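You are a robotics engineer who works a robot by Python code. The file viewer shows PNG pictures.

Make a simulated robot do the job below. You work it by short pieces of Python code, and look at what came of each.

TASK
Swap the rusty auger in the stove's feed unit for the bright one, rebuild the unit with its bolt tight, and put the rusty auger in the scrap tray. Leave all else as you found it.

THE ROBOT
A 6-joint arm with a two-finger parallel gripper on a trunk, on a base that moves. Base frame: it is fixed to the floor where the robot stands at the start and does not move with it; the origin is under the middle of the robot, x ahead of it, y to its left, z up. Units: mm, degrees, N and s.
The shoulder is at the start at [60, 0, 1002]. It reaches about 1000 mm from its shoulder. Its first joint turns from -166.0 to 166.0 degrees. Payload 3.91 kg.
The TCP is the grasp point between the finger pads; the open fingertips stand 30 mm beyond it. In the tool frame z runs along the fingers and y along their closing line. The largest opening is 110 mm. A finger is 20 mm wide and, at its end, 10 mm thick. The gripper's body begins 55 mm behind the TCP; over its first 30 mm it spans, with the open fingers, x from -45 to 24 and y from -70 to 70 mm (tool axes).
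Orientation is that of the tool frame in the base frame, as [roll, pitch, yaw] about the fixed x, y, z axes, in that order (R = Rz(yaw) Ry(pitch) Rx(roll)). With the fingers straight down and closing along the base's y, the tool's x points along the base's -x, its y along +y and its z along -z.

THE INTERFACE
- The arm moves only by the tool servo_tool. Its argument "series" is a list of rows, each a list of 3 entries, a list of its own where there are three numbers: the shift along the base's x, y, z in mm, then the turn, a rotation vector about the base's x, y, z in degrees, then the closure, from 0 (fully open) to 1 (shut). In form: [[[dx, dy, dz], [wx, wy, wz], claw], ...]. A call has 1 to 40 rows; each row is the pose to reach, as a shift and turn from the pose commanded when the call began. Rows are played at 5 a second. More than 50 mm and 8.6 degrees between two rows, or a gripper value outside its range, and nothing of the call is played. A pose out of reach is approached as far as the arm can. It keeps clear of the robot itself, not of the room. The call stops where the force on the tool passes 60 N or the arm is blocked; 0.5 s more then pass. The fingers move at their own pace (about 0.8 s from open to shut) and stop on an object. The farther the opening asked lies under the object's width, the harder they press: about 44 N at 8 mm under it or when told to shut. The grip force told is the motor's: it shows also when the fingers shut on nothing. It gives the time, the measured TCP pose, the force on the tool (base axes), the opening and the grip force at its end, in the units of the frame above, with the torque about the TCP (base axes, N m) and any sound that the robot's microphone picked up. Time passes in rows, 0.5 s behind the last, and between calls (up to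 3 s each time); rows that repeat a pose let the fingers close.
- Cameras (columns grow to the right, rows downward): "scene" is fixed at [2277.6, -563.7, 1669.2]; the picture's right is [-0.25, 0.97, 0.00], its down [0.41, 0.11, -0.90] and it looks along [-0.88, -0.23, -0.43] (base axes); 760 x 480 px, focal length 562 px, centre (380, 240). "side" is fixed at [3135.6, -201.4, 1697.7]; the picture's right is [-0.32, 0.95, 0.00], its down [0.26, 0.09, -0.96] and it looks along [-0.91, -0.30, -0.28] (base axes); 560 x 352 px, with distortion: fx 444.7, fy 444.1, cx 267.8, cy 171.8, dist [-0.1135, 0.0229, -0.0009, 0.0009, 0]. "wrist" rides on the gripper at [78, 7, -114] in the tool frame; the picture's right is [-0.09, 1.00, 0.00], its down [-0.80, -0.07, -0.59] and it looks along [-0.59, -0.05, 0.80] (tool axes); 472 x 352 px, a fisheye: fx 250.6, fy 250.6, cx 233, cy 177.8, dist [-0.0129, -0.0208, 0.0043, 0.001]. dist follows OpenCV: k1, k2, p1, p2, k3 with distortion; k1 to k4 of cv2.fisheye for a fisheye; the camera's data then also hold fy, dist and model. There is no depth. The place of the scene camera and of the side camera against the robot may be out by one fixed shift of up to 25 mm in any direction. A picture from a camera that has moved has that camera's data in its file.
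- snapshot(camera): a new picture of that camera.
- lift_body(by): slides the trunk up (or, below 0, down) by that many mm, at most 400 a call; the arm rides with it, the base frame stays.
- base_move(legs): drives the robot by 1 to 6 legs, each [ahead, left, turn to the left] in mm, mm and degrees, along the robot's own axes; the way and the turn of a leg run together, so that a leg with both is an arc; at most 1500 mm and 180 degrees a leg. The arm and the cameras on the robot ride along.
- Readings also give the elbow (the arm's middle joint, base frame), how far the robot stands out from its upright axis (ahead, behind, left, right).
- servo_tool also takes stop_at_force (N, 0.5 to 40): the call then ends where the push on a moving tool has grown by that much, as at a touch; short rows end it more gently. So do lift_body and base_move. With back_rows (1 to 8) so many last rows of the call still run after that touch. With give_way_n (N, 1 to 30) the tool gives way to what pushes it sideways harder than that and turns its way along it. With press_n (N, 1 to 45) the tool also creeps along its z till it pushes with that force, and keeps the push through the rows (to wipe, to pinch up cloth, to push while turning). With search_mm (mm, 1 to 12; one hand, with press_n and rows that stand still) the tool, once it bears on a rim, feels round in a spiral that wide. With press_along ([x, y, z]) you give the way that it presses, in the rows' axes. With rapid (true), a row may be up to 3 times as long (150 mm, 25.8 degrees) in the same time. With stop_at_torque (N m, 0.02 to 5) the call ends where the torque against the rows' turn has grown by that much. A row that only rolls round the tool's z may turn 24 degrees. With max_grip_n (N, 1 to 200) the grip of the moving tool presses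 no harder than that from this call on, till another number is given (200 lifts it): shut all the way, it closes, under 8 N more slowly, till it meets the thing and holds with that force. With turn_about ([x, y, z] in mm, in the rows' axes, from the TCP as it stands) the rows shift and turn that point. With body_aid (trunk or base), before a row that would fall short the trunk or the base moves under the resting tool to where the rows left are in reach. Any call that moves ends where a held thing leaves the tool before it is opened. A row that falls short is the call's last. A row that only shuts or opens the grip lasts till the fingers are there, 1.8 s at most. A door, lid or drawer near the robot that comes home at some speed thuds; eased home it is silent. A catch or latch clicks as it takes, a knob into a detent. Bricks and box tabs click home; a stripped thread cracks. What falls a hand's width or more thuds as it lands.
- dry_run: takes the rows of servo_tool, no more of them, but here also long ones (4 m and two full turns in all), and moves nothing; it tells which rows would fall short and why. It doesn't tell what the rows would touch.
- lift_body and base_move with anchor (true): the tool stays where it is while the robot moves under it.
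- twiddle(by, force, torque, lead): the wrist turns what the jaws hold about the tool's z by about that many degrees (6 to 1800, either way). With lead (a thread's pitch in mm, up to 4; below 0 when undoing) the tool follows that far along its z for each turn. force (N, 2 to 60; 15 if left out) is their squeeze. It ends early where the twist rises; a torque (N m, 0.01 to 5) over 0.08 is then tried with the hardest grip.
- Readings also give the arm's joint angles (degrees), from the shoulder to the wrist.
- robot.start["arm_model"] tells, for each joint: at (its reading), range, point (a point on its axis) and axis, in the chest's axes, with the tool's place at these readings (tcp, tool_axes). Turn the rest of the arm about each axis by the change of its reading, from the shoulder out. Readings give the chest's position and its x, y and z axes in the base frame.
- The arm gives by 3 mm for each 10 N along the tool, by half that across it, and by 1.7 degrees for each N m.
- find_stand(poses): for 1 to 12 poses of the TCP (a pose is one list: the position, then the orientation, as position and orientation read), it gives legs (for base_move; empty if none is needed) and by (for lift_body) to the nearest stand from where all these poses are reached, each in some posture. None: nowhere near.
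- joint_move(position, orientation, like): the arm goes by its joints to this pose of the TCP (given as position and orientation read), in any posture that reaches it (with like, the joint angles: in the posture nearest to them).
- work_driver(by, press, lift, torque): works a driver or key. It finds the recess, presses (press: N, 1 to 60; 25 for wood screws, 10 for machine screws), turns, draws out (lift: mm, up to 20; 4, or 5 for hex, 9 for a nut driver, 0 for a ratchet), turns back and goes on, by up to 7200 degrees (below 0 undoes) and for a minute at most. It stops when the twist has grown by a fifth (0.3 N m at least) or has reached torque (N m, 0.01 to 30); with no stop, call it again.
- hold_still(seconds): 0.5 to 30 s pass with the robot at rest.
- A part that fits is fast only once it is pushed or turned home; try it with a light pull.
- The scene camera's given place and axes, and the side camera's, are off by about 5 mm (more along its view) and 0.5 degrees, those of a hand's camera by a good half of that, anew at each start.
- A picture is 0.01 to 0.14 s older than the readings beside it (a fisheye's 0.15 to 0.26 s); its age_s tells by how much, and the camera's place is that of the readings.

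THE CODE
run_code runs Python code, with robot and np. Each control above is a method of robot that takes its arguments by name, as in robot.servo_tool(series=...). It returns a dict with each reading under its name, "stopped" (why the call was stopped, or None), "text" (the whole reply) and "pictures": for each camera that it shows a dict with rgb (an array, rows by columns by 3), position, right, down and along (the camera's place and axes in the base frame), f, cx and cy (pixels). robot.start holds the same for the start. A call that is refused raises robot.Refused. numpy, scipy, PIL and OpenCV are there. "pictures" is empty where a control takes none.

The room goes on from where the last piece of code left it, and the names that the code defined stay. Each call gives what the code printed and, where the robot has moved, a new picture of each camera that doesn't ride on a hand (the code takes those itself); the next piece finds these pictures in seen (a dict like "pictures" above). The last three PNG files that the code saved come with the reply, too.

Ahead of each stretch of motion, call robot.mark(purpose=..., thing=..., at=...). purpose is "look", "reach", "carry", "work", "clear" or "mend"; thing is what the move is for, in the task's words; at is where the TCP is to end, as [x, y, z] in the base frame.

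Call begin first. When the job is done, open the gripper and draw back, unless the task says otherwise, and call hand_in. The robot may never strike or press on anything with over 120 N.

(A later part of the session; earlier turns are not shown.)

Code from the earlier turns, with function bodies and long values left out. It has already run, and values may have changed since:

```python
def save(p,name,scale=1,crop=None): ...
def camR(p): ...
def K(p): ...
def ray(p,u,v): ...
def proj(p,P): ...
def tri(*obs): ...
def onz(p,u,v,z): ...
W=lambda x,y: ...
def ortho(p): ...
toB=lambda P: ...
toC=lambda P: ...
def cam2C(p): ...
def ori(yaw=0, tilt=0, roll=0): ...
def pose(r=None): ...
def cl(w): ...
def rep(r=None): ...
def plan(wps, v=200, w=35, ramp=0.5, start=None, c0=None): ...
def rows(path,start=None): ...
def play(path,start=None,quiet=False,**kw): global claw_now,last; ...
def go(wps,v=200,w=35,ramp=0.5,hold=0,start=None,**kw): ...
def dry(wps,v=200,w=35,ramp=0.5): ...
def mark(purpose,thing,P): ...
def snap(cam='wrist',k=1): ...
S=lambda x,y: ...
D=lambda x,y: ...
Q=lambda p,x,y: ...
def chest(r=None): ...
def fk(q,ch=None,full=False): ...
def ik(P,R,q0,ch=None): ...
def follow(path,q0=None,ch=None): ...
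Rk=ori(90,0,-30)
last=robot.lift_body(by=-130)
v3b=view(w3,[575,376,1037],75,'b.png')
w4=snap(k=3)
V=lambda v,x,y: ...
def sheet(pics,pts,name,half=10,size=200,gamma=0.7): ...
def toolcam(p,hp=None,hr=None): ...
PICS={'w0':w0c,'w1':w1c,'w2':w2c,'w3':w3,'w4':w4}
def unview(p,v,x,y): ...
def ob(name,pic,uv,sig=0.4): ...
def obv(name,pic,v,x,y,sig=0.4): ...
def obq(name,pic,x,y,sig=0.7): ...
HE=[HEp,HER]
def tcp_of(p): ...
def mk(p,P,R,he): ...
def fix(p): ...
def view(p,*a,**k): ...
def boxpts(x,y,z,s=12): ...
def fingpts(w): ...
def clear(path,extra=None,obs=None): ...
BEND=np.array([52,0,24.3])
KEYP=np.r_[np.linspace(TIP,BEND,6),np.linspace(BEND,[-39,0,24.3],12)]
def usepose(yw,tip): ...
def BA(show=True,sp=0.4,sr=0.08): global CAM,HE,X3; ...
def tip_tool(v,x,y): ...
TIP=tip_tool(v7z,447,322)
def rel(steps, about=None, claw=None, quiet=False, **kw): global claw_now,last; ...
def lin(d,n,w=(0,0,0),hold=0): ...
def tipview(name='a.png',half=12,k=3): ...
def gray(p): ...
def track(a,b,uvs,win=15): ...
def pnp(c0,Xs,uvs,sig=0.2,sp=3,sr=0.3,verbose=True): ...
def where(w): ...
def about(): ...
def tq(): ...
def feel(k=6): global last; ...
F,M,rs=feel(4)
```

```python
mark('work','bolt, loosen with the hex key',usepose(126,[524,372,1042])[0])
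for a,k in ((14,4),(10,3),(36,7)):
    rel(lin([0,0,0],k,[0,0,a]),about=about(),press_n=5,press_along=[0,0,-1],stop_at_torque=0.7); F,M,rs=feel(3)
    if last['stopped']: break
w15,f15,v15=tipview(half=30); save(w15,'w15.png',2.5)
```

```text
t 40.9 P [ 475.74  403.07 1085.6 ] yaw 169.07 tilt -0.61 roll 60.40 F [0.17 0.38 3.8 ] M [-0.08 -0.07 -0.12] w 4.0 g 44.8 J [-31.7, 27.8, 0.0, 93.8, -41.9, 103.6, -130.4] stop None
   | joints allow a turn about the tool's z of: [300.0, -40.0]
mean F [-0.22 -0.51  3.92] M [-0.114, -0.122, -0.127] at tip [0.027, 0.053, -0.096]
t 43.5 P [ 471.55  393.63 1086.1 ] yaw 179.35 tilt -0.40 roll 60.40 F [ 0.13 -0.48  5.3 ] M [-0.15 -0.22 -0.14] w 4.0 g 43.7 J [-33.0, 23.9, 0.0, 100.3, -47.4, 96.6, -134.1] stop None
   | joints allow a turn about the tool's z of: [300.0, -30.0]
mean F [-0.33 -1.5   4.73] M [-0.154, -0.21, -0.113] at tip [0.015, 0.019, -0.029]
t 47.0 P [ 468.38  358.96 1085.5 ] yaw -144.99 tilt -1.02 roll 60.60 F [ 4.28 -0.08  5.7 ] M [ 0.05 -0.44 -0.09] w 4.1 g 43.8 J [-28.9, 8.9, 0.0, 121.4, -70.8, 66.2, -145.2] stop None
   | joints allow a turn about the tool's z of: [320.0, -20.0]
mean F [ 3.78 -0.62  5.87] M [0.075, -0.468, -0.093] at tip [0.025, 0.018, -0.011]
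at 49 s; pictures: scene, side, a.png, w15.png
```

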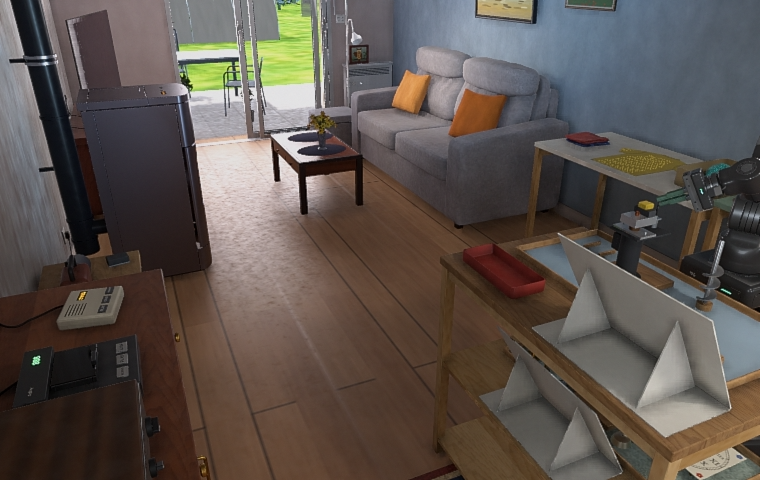

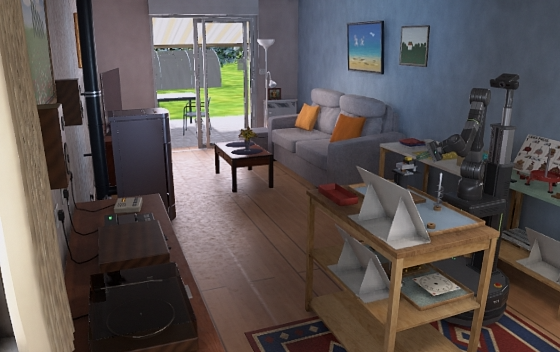

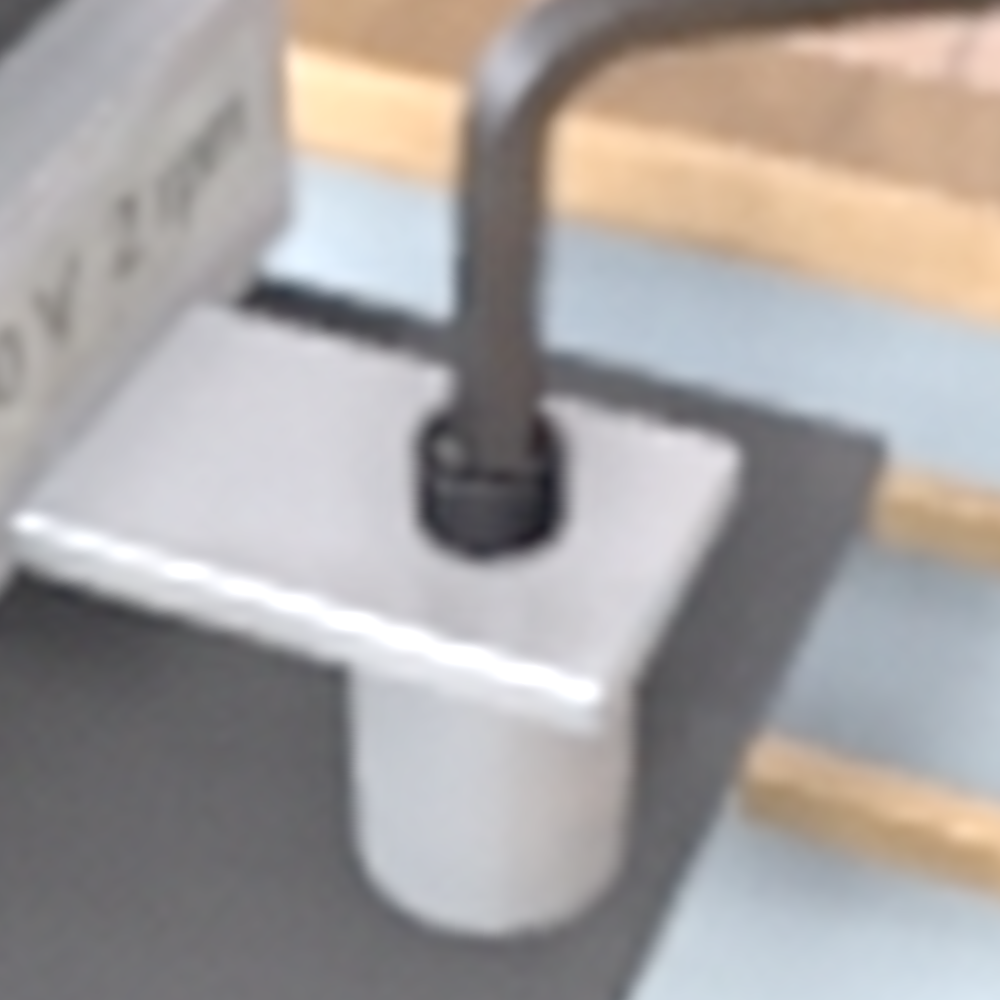

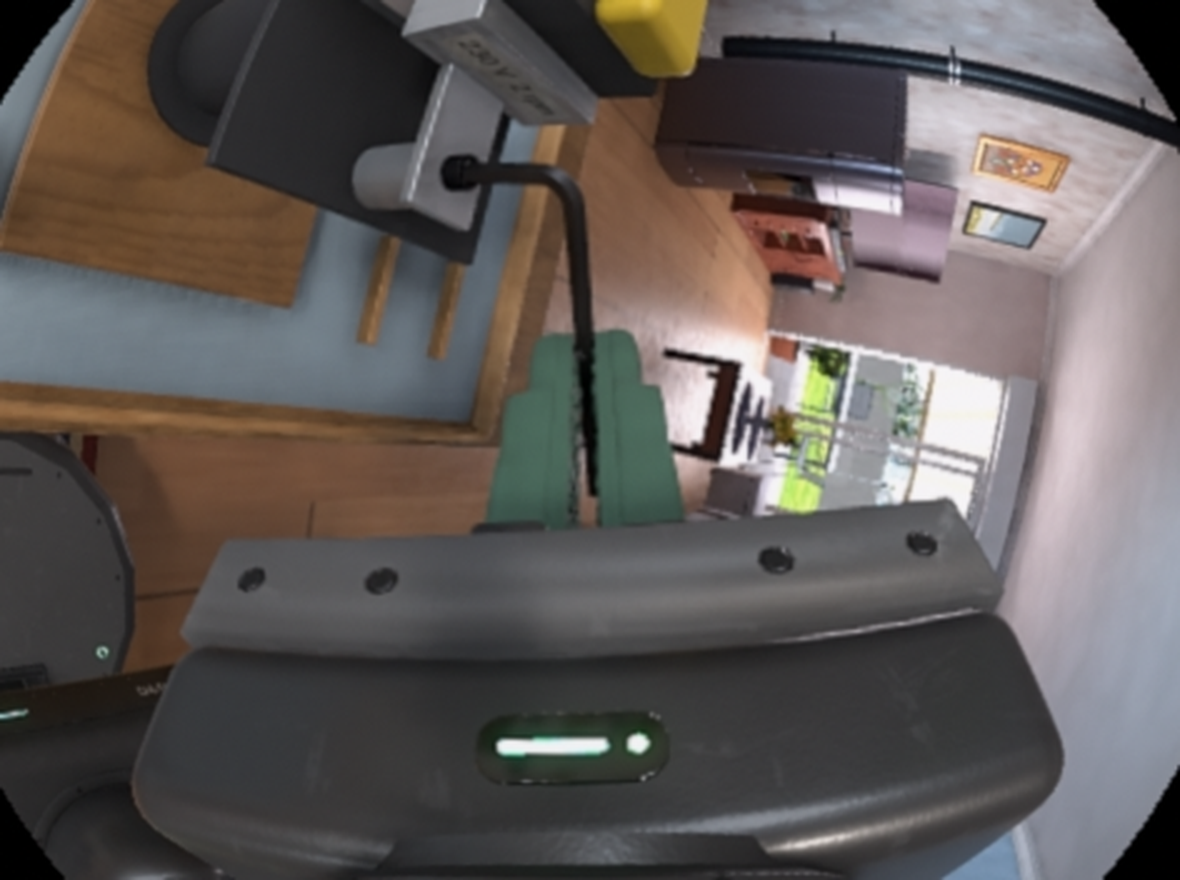

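```python
Pkey=np.array([487.6,201.6,881.0])
mark('carry','hex key back to its rails',Pkey)
rel([([0.7,0,1.5],[0,0,0]),([0.9,0,4],[0,0,0]),([0.9,0,9],[0,0,0]),([0.9,0,16],[0,0,0])])
P,R=pose()
wp=[(P+[-8,-5,45],ori(200,0,52),1),([470,250,1130],ori(115,0,12),1),(Pkey+[0,0,55],Rk,1),(Pkey+[0,0,8],Rk,1,100)]
path=plan(wp); clear(path,KEYP); print(follow(path).round(0)[::3]); dry(wp)
```

```text
t 50.4 P [ 470.5   360.98 1099.9 ] yaw -143.65 tilt 0.40 roll 60.20 F [-0.15 -0.52 -0.3 ] M [ 0.02 -0.01 -0.04] w 4.0 g 44.4 J [-29.1, 7.8, 0.0, 119.3, -68.8, 67.5, -149.3] stop None
   | joints allow a turn about the tool's z of: [320.0, -20.0]
28 rows; clearance (body,fingers,held): {'flange': [(72, 22), (61, 0), (36, 0)], 'gear': [(92, 20), (68, 0), (31, 0)], 'motor': [(70, 11), (64, 0), (35, 0)], 'bolt': [(92, 0), (45, 0), (15, 0)], 'board': [(87, 27), (75, 27), (46, 27)], 'table': [(61, 27), (13, 27), (22, 27)]}
[[ -30.    7.    0.  118.  -67.   69. -150.    0.]
 [ -29.    7.    0.  106.  -52.   82. -155.    0.]
 [ -22.   10.    0.   98.  -42.   87. -148.    0.]
 [ -15.   12.    0.   92.  -32.   90. -141.    0.]
 [  -6.   14.    0.   86.  -21.   93. -133.    0.]
 [   2.   15.    0.   81.  -10.   95. -125.    0.]
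 [  10.   15.    0.   87.   -2.   79. -119.    0.]
 [  16.   15.    0.  100.    7.   49. -118.    0.]
 [  21.   22.    0.  108.   27.   24. -134.    0.]
 [  22.   27.    0.  109.   36.   20. -143.    0.]]
28 rows: every row is in reach
at 50 s; pictures: scene, side
```

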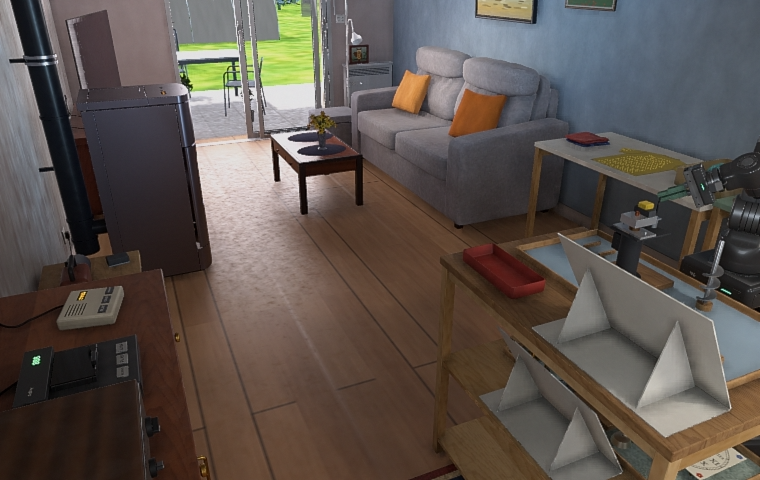

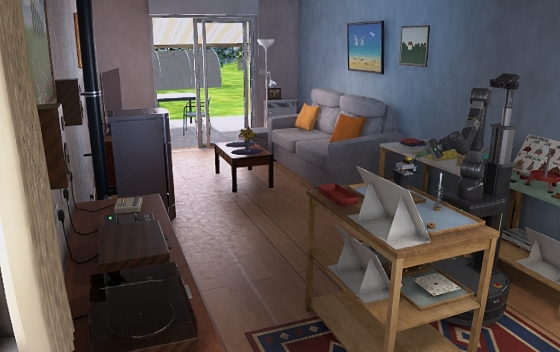

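```python
w16,f16,v16=tipview('b.png',half=20)
play(path)
w17=snap(k=2); f17=fix(w17); v17=view(f17,[505,185,861],55,'a.png')
P,R=f17['T']; print(P+R.apply(TIP),P+R.apply(BEND)); print(proj(v17,[X3[k] for k in ('r1n','r1f','r2f')]))
```

```text
t 56.6 P [486.12 198.29 888.2 ] yaw 90.16 tilt -0.12 roll -29.90 F [ 0.13 -0.48 -0.5 ] M [-0.02 -0.01  0.  ] w 4.0 g 43.9 J [22.3, 26.8, 0.0, 108.6, 34.1, 19.7, -142.2] stop None
   | joints allow a turn about the tool's z of: [310.0, -30.0]
[531.5  147.09 867.45] [499.11 146.56 867.48]
[[815.58 706.43]
 [826.02 167.38]
 [329.26 264.54]]
at 57 s; pictures: scene, side, b.png, a.png
```

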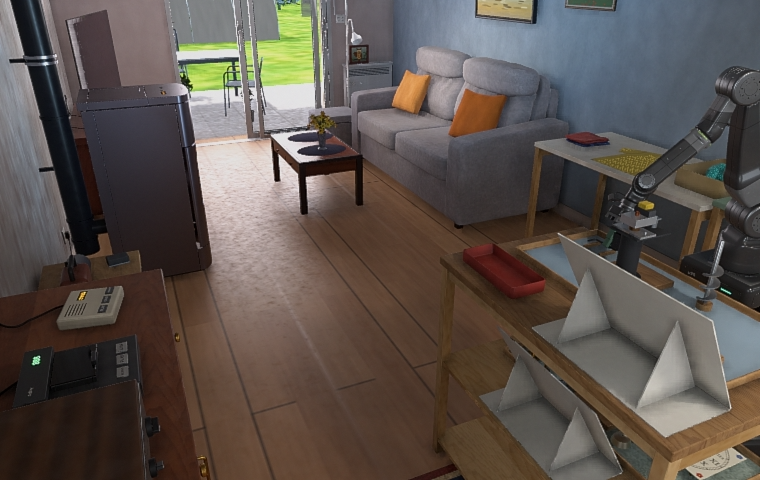

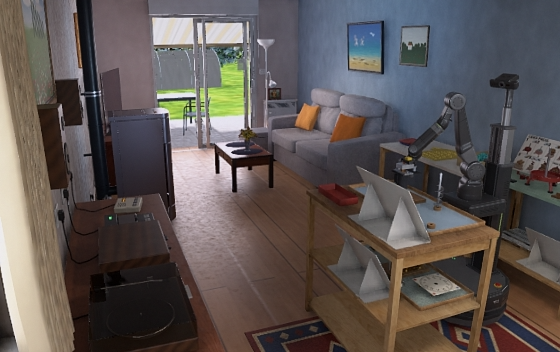

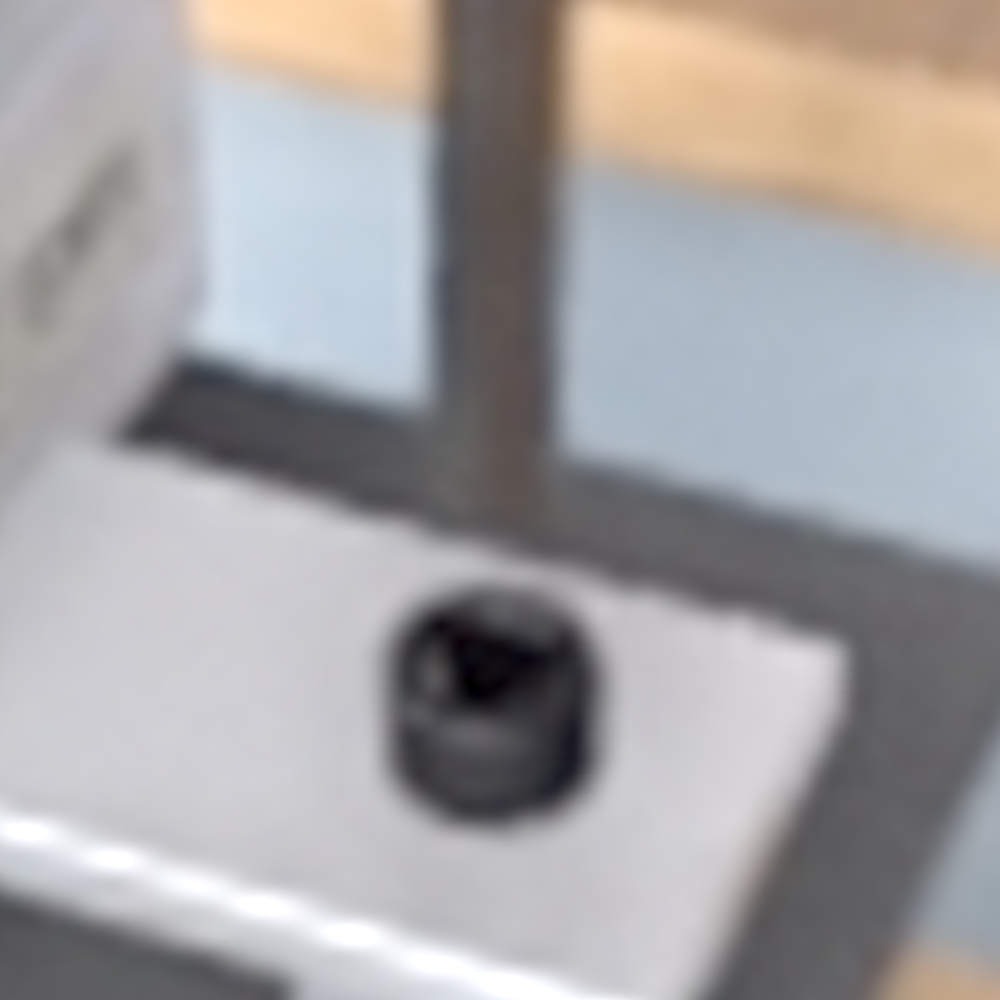

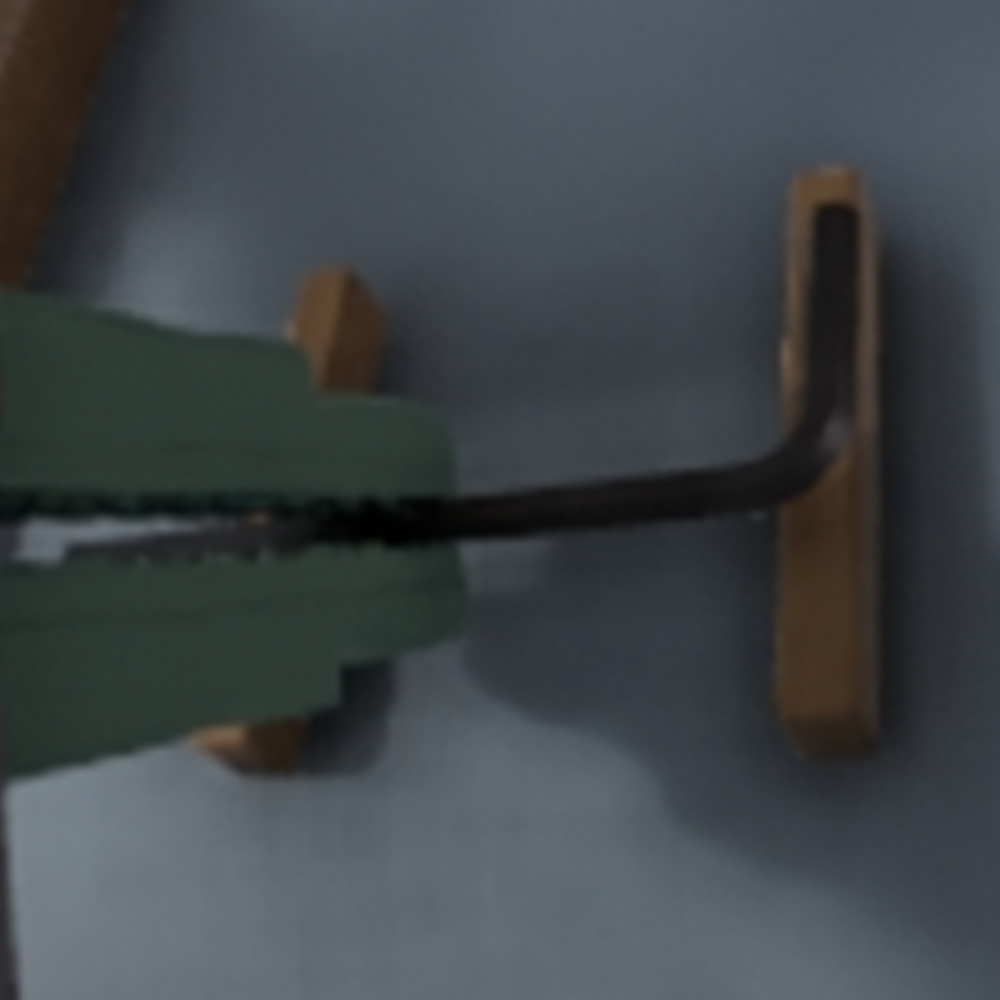

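```python
rel([([0.5,3.3,-2],[0,0,0])]+[([0.5,3.3,-2-1.0*i],[0,0,0]) for i in range(1,9)],stop_at_force=2)
w18=snap(k=2); f18=fix(w18); v18=view(f18,[505,185,861],55,'a.png')
P,R=f18['T']; print(P+R.apply(TIP),P+R.apply(BEND))
t=toolcam(w4,*HE)
for xy in ((640,330),(680,338),(690,381),(712,384),(722,420),(750,512)):
    o,d=ray(*Q(t,*xy)); print(o+d*(9.5-o[0])/d[0])
```

```text
t 58.8 P [487.71 203.67 881.  ] yaw 90.12 tilt -0.23 roll -30.10 F [0.41 0.19 0.6 ] M [ 0.   -0.03  0.01] w 4.0 g 44.2 J [21.6, 27.6, 0.0, 109.1, 35.7, 18.4, -143.4] stop stopped in row 8: the force on the tool changed by as much as was asked; the commanded pose now lies on the row's line, as far along as the tool got
   | joints allow a turn about the tool's z of: [310.0, -30.0]
   | stopped in row 8: the force on the tool changed by as much as was asked; the commanded pose now lies on the row's line, as far along as the tool got
[531.77 152.44 860.06] [499.38 151.91 860.03]
[ 9.5  14.18 29.29]
[ 9.5  23.57 23.47]
[ 9.5  23.03  2.79]
[ 9.5  27.57  0.99]
[  9.5   27.23 -12.74]
[  9.5   27.23 -39.46]
at 59 s; pictures: scene, side, a.png
```

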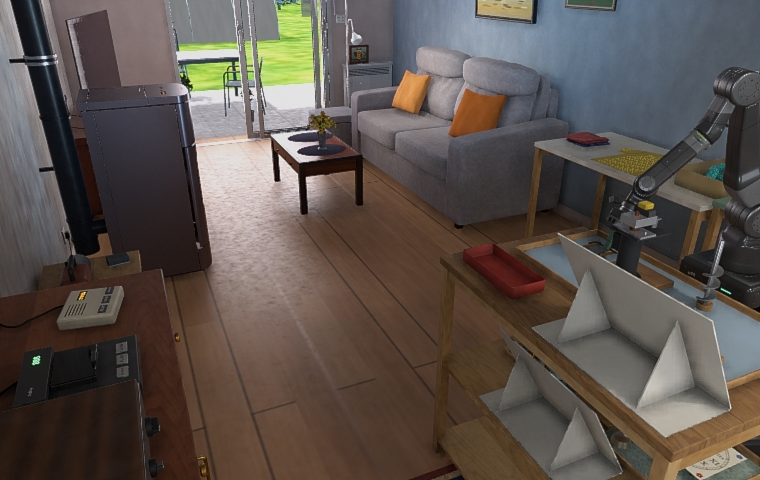

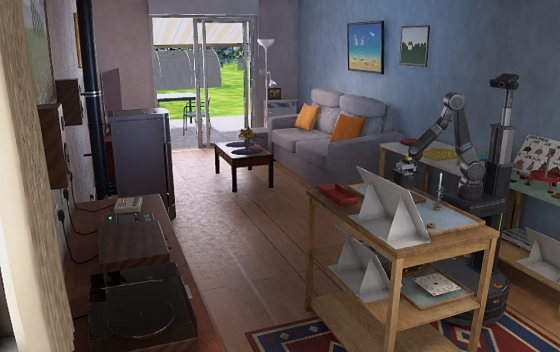

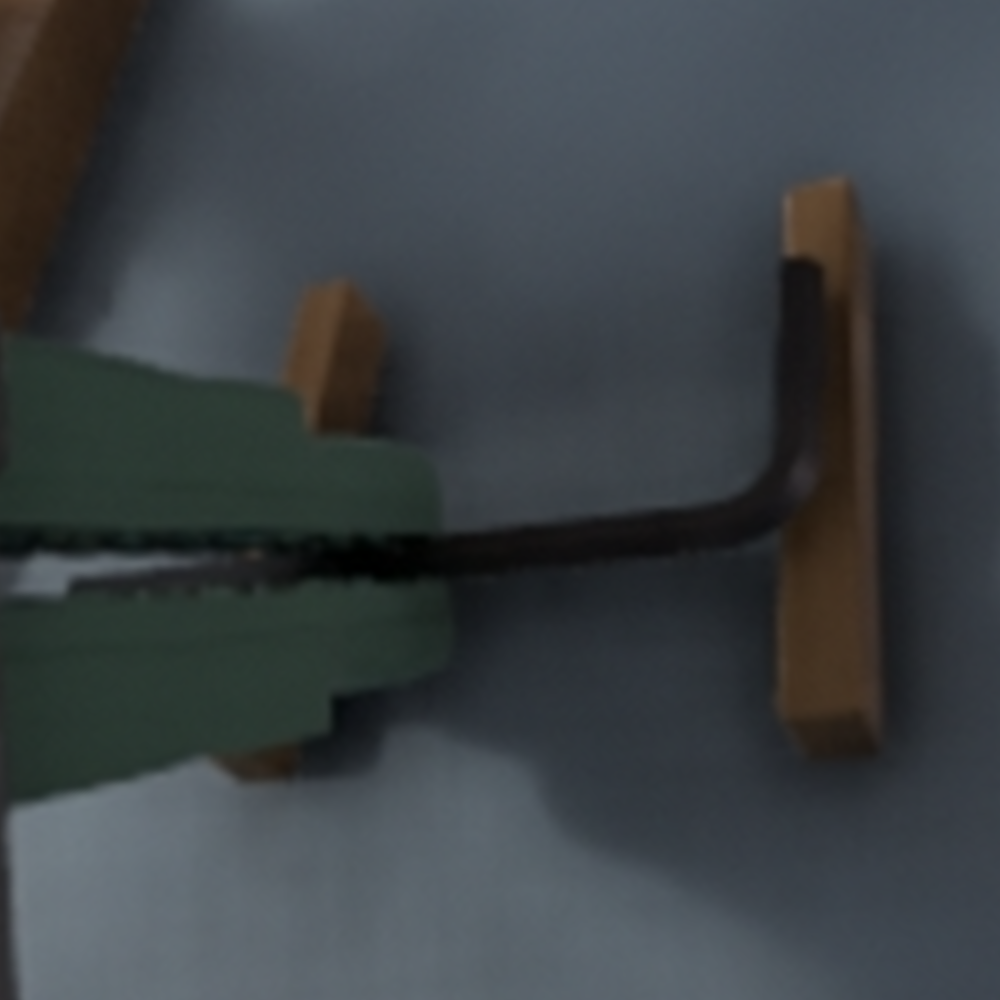

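```python
P,R=pose(); Pkey2=P.copy()
mark('clear','hex key',P-R.apply([0,0,30]))
rel([([0,0,0],[0,0,0])],claw=cl(13),quiet=True)
w19=snap(k=1); view(fix(w19),[505,185,861],55,'b.png',size=600)
Rb=ori(-45); Pb=np.array([524,372.2,1041+30+28])
mark('reach','bolt',Pb-[0,0,27])
wp=[(P-R.apply([0,0,35]),R,cl(13),100),([490,265,1110],ori(35,0,-10),cl(20)),(Pb+[0,0,22],ori(-38),cl(20)),(Pb,Rb,cl(20),80)]
path=plan(wp,w=38); clear(path); Qs=follow(path); print(Qs.round(0)[::4])
assert 'every row' in robot.dry_run(series=rows(path))['text']
play(path)
w20=snap(k=3); f20=fix(w20); save(w20,'w20.png',2.5); v20=view(f20,[535,372,1045],45,'a.png',up=[0,0,1],gamma=0.7)
print(proj(v20,[X3[k] for k in ('boltmid','tabL','tabR','gL')]))
```

```text
23 rows; clearance (body,fingers,held): {'flange': [(60, 5), (47, 22)], 'gear': [(87, 7), (12, 22)], 'motor': [(56, 22), (9, 22)], 'bolt': [(84, 7), (26, 22)], 'table': [(57, 0), (5, 0)]}
[[  22.   27.    0.  109.   37.   19. -144.    0.]
 [  14.   15.    0.  111.    4.   28.  -92.    0.]
 [   5.   10.    0.   97.   -8.   60.  -49.    0.]
 [  -0.   12.    0.   86.   -7.   78.  -16.    0.]
 [  -5.   15.    0.   81.   -3.   83.   18.    0.]
 [  -8.   16.    0.   80.    0.   83.   48.    0.]]
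t 64.5 P [ 525.2   373.05 1099.6 ] yaw -45.30 tilt 0.10 roll -0.40 F [ 0.67 -0.28 -0.1 ] M [-0.01 -0.01 -0.02] w 18.8 g 0.0 J [-8.2, 17.2, 0.0, 80.7, -0.3, 82.4, 53.3] stop None
   | joints allow a turn about the tool's z of: [120.0, -220.0]
[[585.72 583.47]
 [586.38 769.3 ]
 [768.95 598.46]
 [122.82 499.28]]
at 65 s; pictures: scene, side, b.png, w20.png, a.png
```

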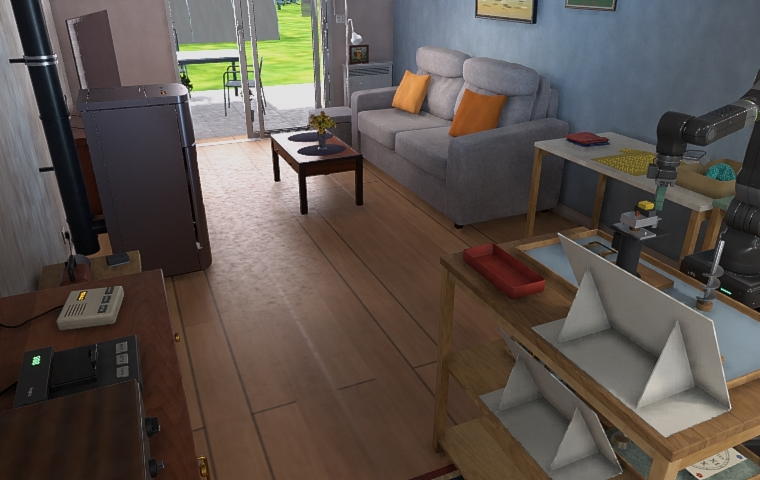

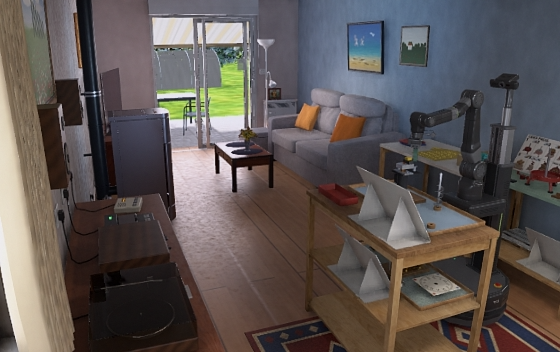

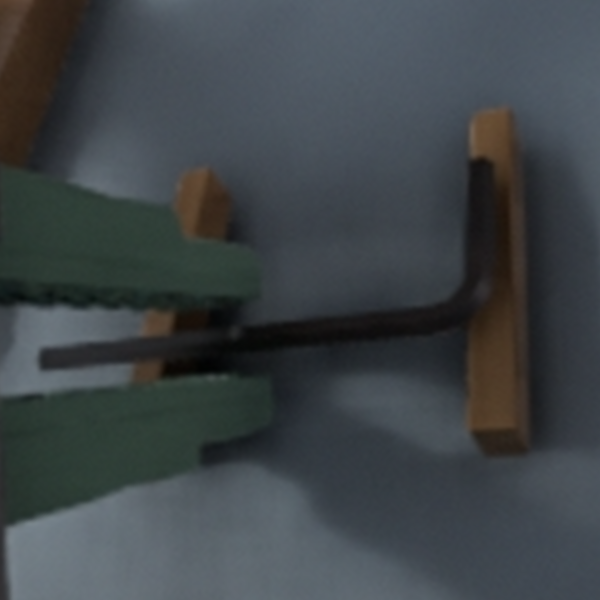

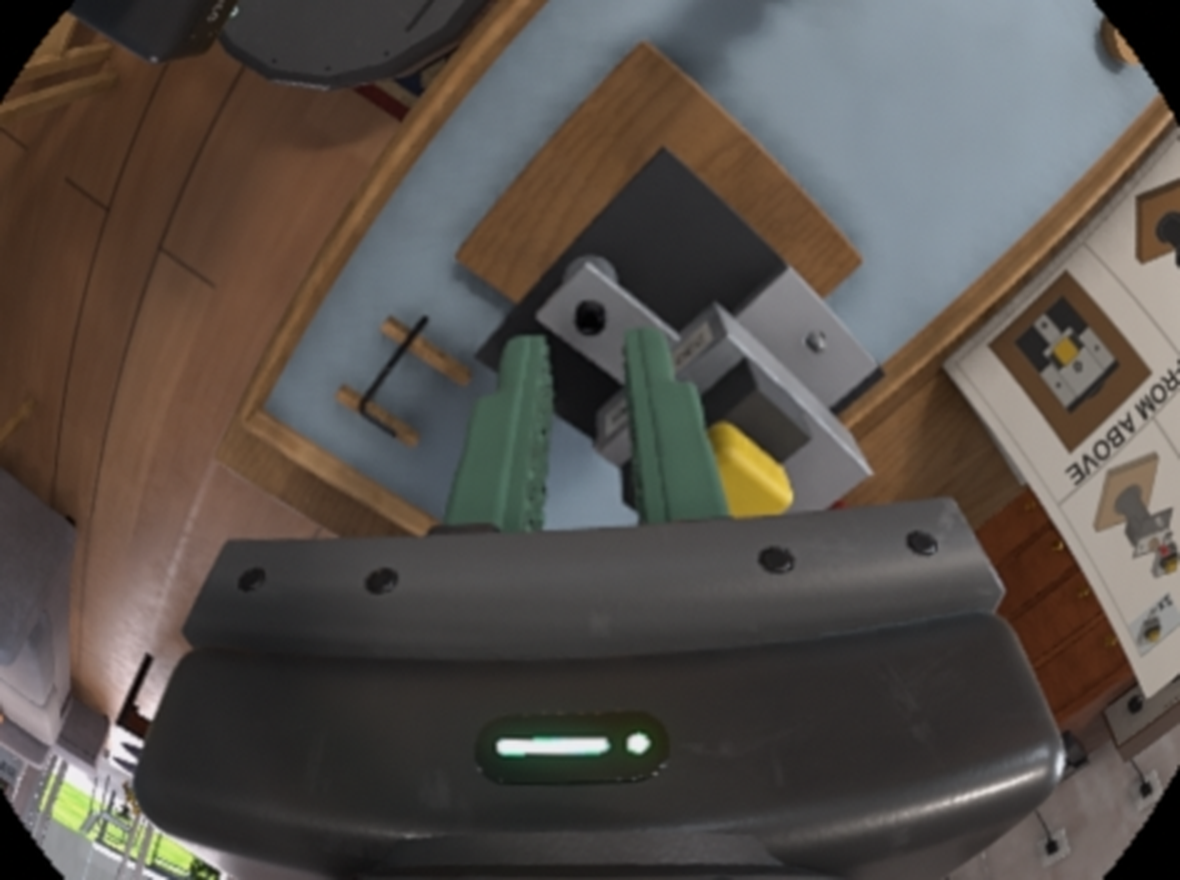

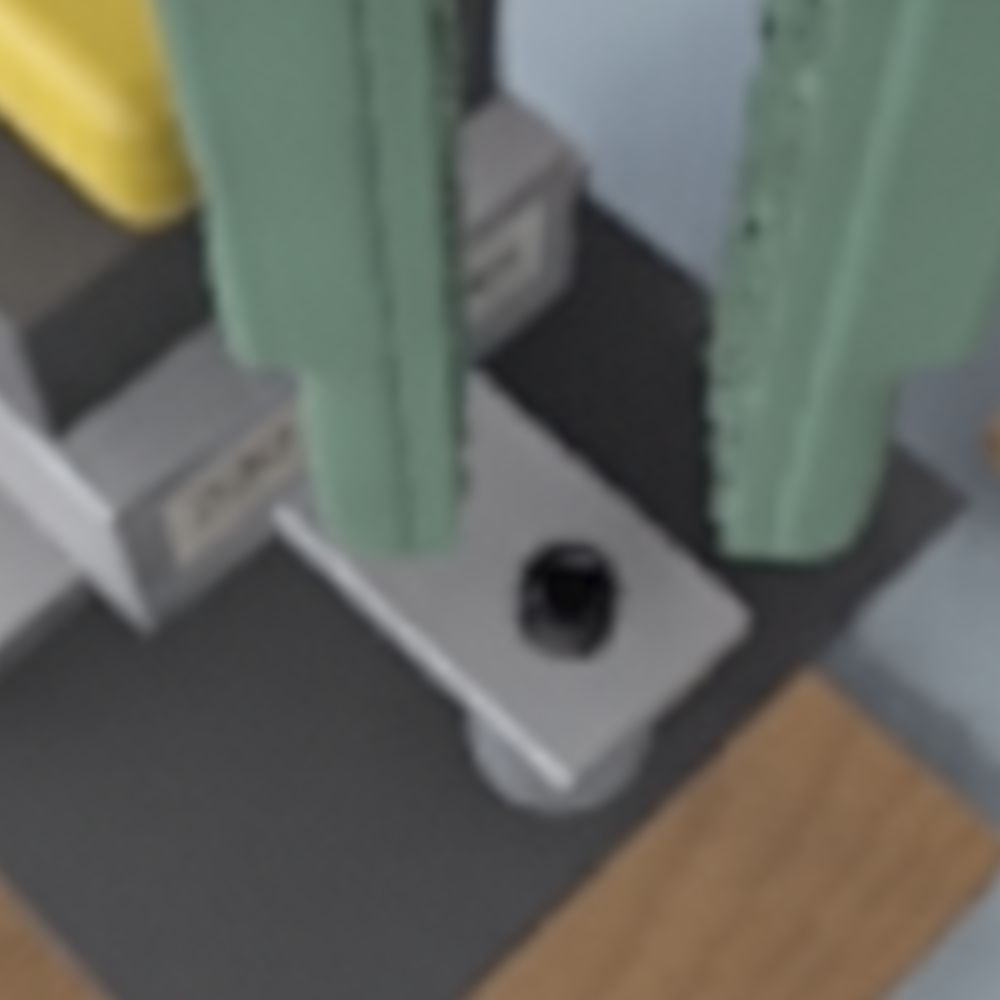

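```python
PICS['w20']=w20
obv('boltmid','w20',v20,567,600,0.25); obv('tabL','w20',v20,565,782); obv('tabR','w20',v20,753,615); obv('gL','w20',v20,113,520); obv('f2','w20',v20,968,494)
obq('f1','w20',664,148); obq('b1','w20',644,42); obq('b1','w3',865,104); obq('b1','w0',621,353); obq('b2','w20',457,260); obq('b2','w3',623,100); obq('b2','w0',472,211)
obv('gR','w20',v20,586,163); obv('gR','w3',v3b,636,574)
obq('plL','w20',787,267); obq('plL','w7',155,148)
obq('pinL','w20',816,342); obq('pinL','w7',150,24)
BA(sp=0.8,sr=0.2)
c=CAM['w20']; print(X3['boltmid']-c['T'][0], c['T'][1].inv().apply(X3['boltmid']-c['T'][0]))
view(c,[605,390,1040],70,'a.png',up=[0,0,1],gamma=0.7)
view(c,[880,540,960],150,'b.png',up=[0.5,0,1])
```

```text
he [ 0.56 -0.97  0.05  0.1   0.06 -0.18 -0.08 -0.43] base [-0.4  -0.09  0.22  0.01 -0.05 -0.07] cost 34.0
  w0 [ 0.18  0.03  0.17 -0.02 -0.11  0.02]
  w1 [-0.19 -0.03 -0.13  0.03  0.09 -0.05]
  w2 [-0.31  0.02 -0.11  0.06  0.08  0.11]
  w3 [-0.52  0.74  0.32 -0.17 -0.09  0.01]
  w4 [ 0.07  0.1  -0.93 -0.04  0.14  0.1 ]
  w5 [-0.44  0.35  0.52  0.06 -0.08 -0.08]
  w7 [ 2.6  -0.55 -1.05 -0.03 -0.04 -0.01]
  w20 [-0.18 -0.67  1.17  0.04  0.12  0.11]
b1 [491.94 456.04 858.18] sd [1.23 1.54 4.32] [0.0, 0.3, 0.3]
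b2 [490.68 290.31 864.29] sd [1.09 1.07 3.62] [0.8, 0.3, 1.2]
b3 [674.87 289.34 863.76] sd [1.68 1.22 2.04] [0.3, 0.3, 0.1, 0.2, 0.7]
boltmid [ 524.54  372.8  1042.74] sd [0.58 0.55 1.02] [0.2, 0.1, 0.1, 0.2, 0.2, 0.2]
f1 [ 512.48  423.88 1009.21] sd [0.72 0.67 1.31] [0.7, 0.2, 0.1, 0.6, 0.5, 0.2]
f2 [ 512.07  321.17 1010.03] sd [0.58 0.63 1.24] [0.3, 0.0, 0.7, 0.2]
gL [ 551.47  399.96 1059.65] sd [0.66 0.63 1.02] [0.2, 0.2, 0.2]
gR [ 549.51  345.69 1058.77] sd [0.76 0.62 1.18] [0.6, 1.2]
kbend [499.87 150.13 860.73] sd [1.19 0.66 1.88] [0.1, 0.0]
kend [499.04 241.13 861.67] sd [0.76 0.85 1.26] [0.2, 0.2, 0.1, 0.4, 0.2, 0.3]
kshort [532.21 149.59 861.69] sd [1.32 0.64 1.67] [0.3, 0.1, 0.1]
pinL [ 598.57  412.   1018.78] sd [1.04 0.97 1.96] [0.3, 0.2]
plL [ 570.07  423.15 1016.23] sd [0.85 0.83 1.77] [0.0, 0.0]
r1f [548.96 150.61 856.73] sd [1.41 0.66 1.68] [0.4, 0.1, 0.1]
r1n [480.97 151.12 855.73] sd [1.08 0.66 2.06] [0.4, 0.3, 0.4]
r2f [549.64 219.08 856.72] sd [1.11 0.88 1.43] [0.0, 0.3, 0.3]
tabL [ 513.22  384.67 1040.04] sd [0.61 0.59 1.07] [0.1, 0.4, 0.3]
tabR [ 512.48  361.01 1039.65] sd [0.58 0.59 1.08] [0.1, 0.1, 0.1]
trayin [763.14  87.96 843.52] sd [2.74 1.42 2.62] [1.1, 0.3, 0.6, 0.5, 0.7]
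[ -0.16   0.83 -57.41] [ 0.65  1.   57.41]
at 65 s; pictures: a.png, b.png
```

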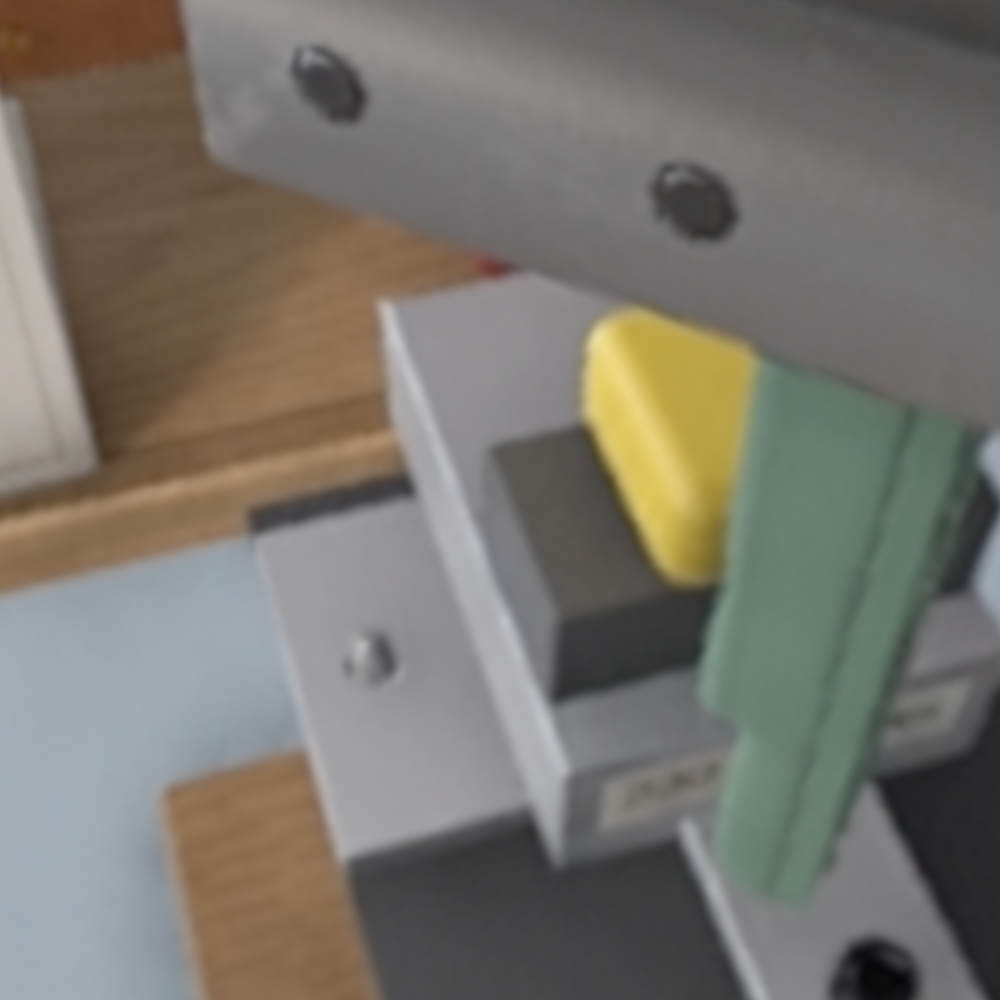

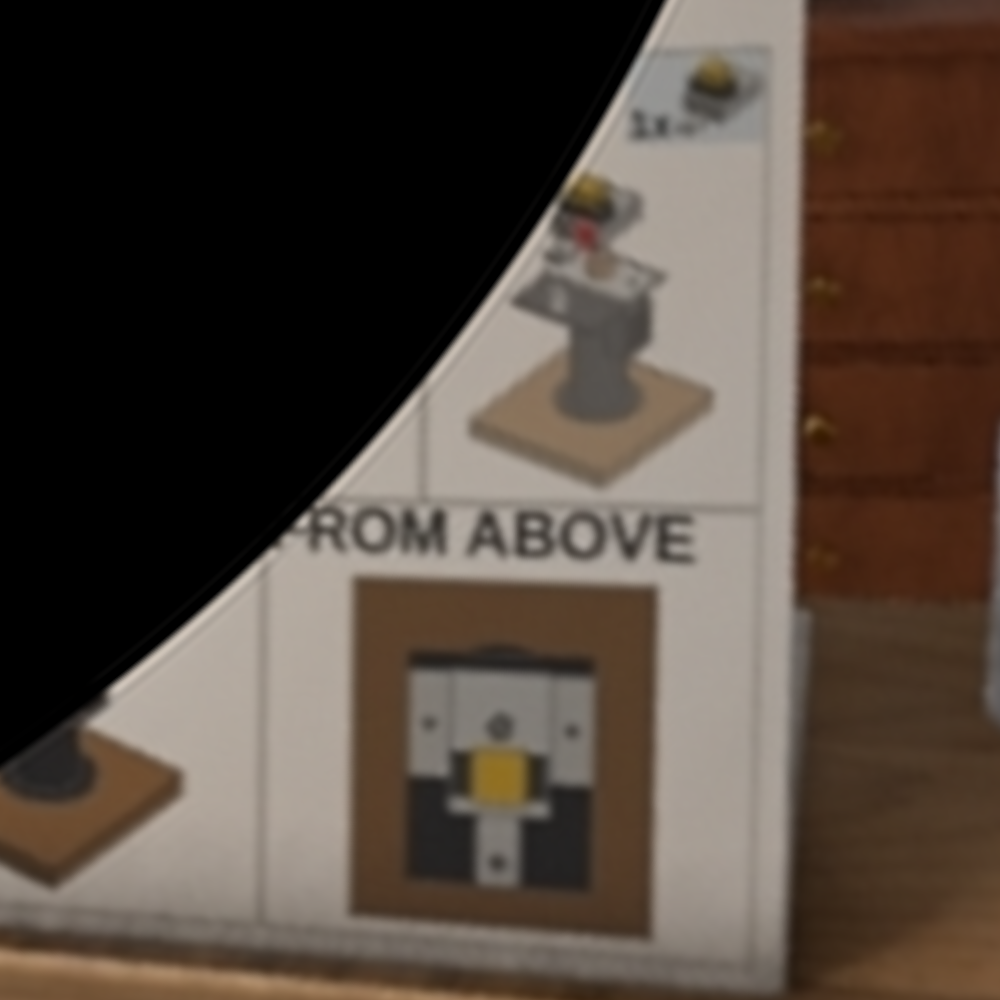

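```python
dxy=np.array([-0.1,0.7,0])
rel([(dxy*min(1,i/2)+[0,0,-z],[0,0,0]) for i,z in enumerate((5,10,15,20,24,26,27.5,28.5,29.3,30.1,30.9,31.7,32.5,33.3),1)],stop_at_force=2.5)
w21=snap(k=3); f21=fix(w21); v21=view(f21,[524.5,372.8,1043],25,'a.png',up=[0,0,1],gamma=0.7)
P,R=f21['T']; print(P,proj(v21,[P+R.apply([0,0,27.3])]))
```

```text
t 67.4 P [ 523.98  373.77 1069.2 ] yaw -45.30 tilt 0.10 roll -0.40 F [-0.05  0.42  0.8 ] M [-0.02 -0.04  0.01] w 19.0 g 0.0 J [-8.3, 18.3, 0.0, 84.1, -0.3, 77.8, 53.5] stop stopped in row 12: the force on the tool changed by as much as was asked; the commanded pose now lies on the row's line, as far along as the tool got
   | joints allow a turn about the tool's z of: [120.0, -220.0]
   | stopped in row 12: the force on the tool changed by as much as was asked; the commanded pose now lies on the row's line, as far along as the tool got
[ 523.66  373.32 1070.04] [[510.01 517.61]]
at 67 s; pictures: scene, side, a.png
```

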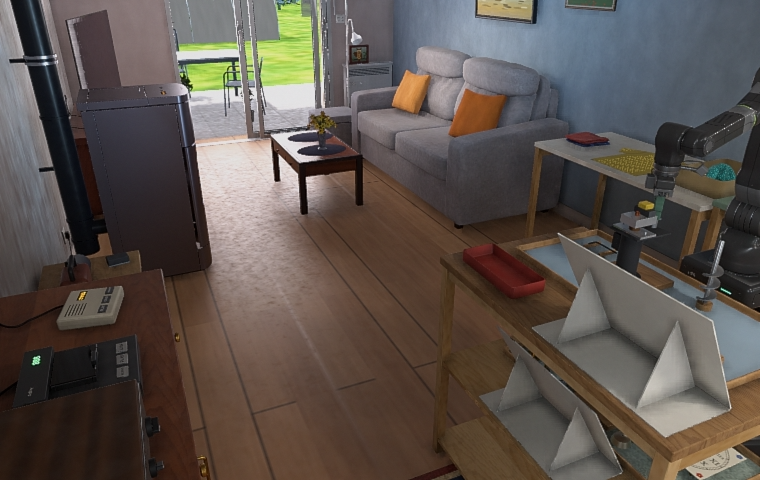

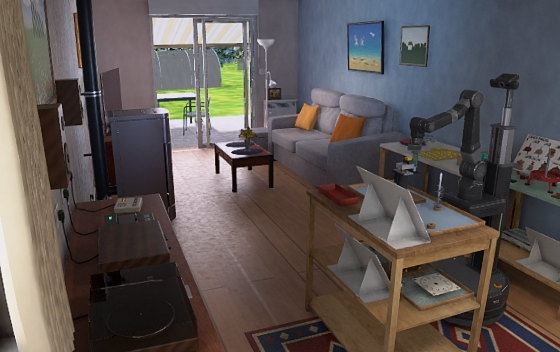

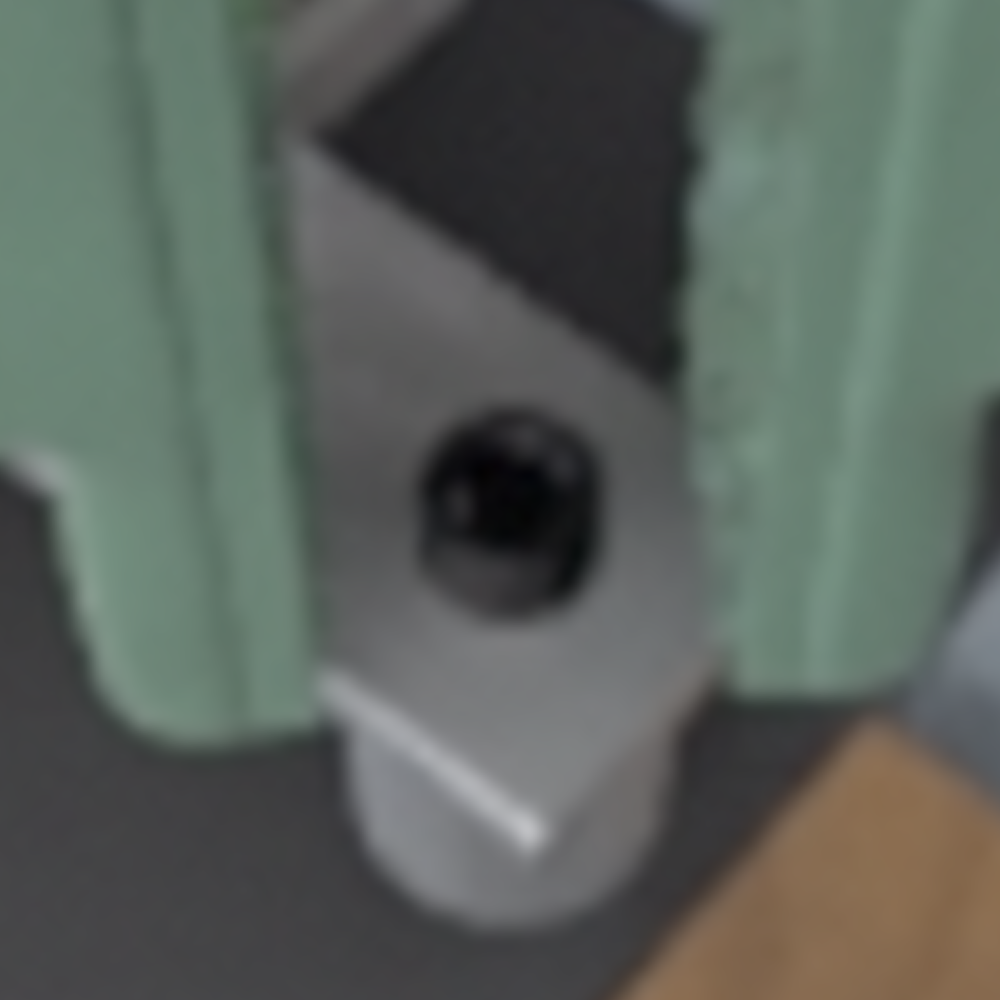

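```python
Pbolt0=pose()[0].copy()
mark('work','bolt, spin it out',Pbolt0+[0,0,8])
rel([([0,0,0.9],[0,0,0])])
last=robot.twiddle(by=-720,force=15,lead=-0.8); rep()
def boltview(name='a.png',k=3,half=25):
    w=snap(k=k); f=fix(w); P,R=f['T']; return w,f,view(f,P+R.apply([0,0,27.3]),half,name,up=[0,0,1],gamma=0.7)
w22,f22,v22=boltview(); print(f22['T'][0])
```

```text
t 67.7 P [ 525.25  373.91 1070.3 ] yaw -45.30 tilt 0.10 roll -0.40 F [ 0.41 -0.45 -0.2 ] M [-0.03 -0.01  0.02] w 19.2 g 0.1 J [-8.2, 18.3, 0.0, 83.9, -0.3, 77.9, 53.3] stop None
   | joints allow a turn about the tool's z of: [120.0, -220.0]
t 96.2 P [ 524.95  374.02 1075.6 ] yaw 135.80 tilt 0.20 roll 0.30 F [-0.22  0.05 -0.7 ] M [ 0.02 -0.02  0.03] w 16.6 g 0.0 J [-8.1, 18.3, 0.0, 83.4, -0.1, 78.8, -127.8] stop None
   | mean force: [-0.4, -0.23, -1.83]
   | fingers rolled: -720.0
   | strokes: 5
[ 524.54  374.09 1075.03]
at 96 s; pictures: scene, side, a.png
```

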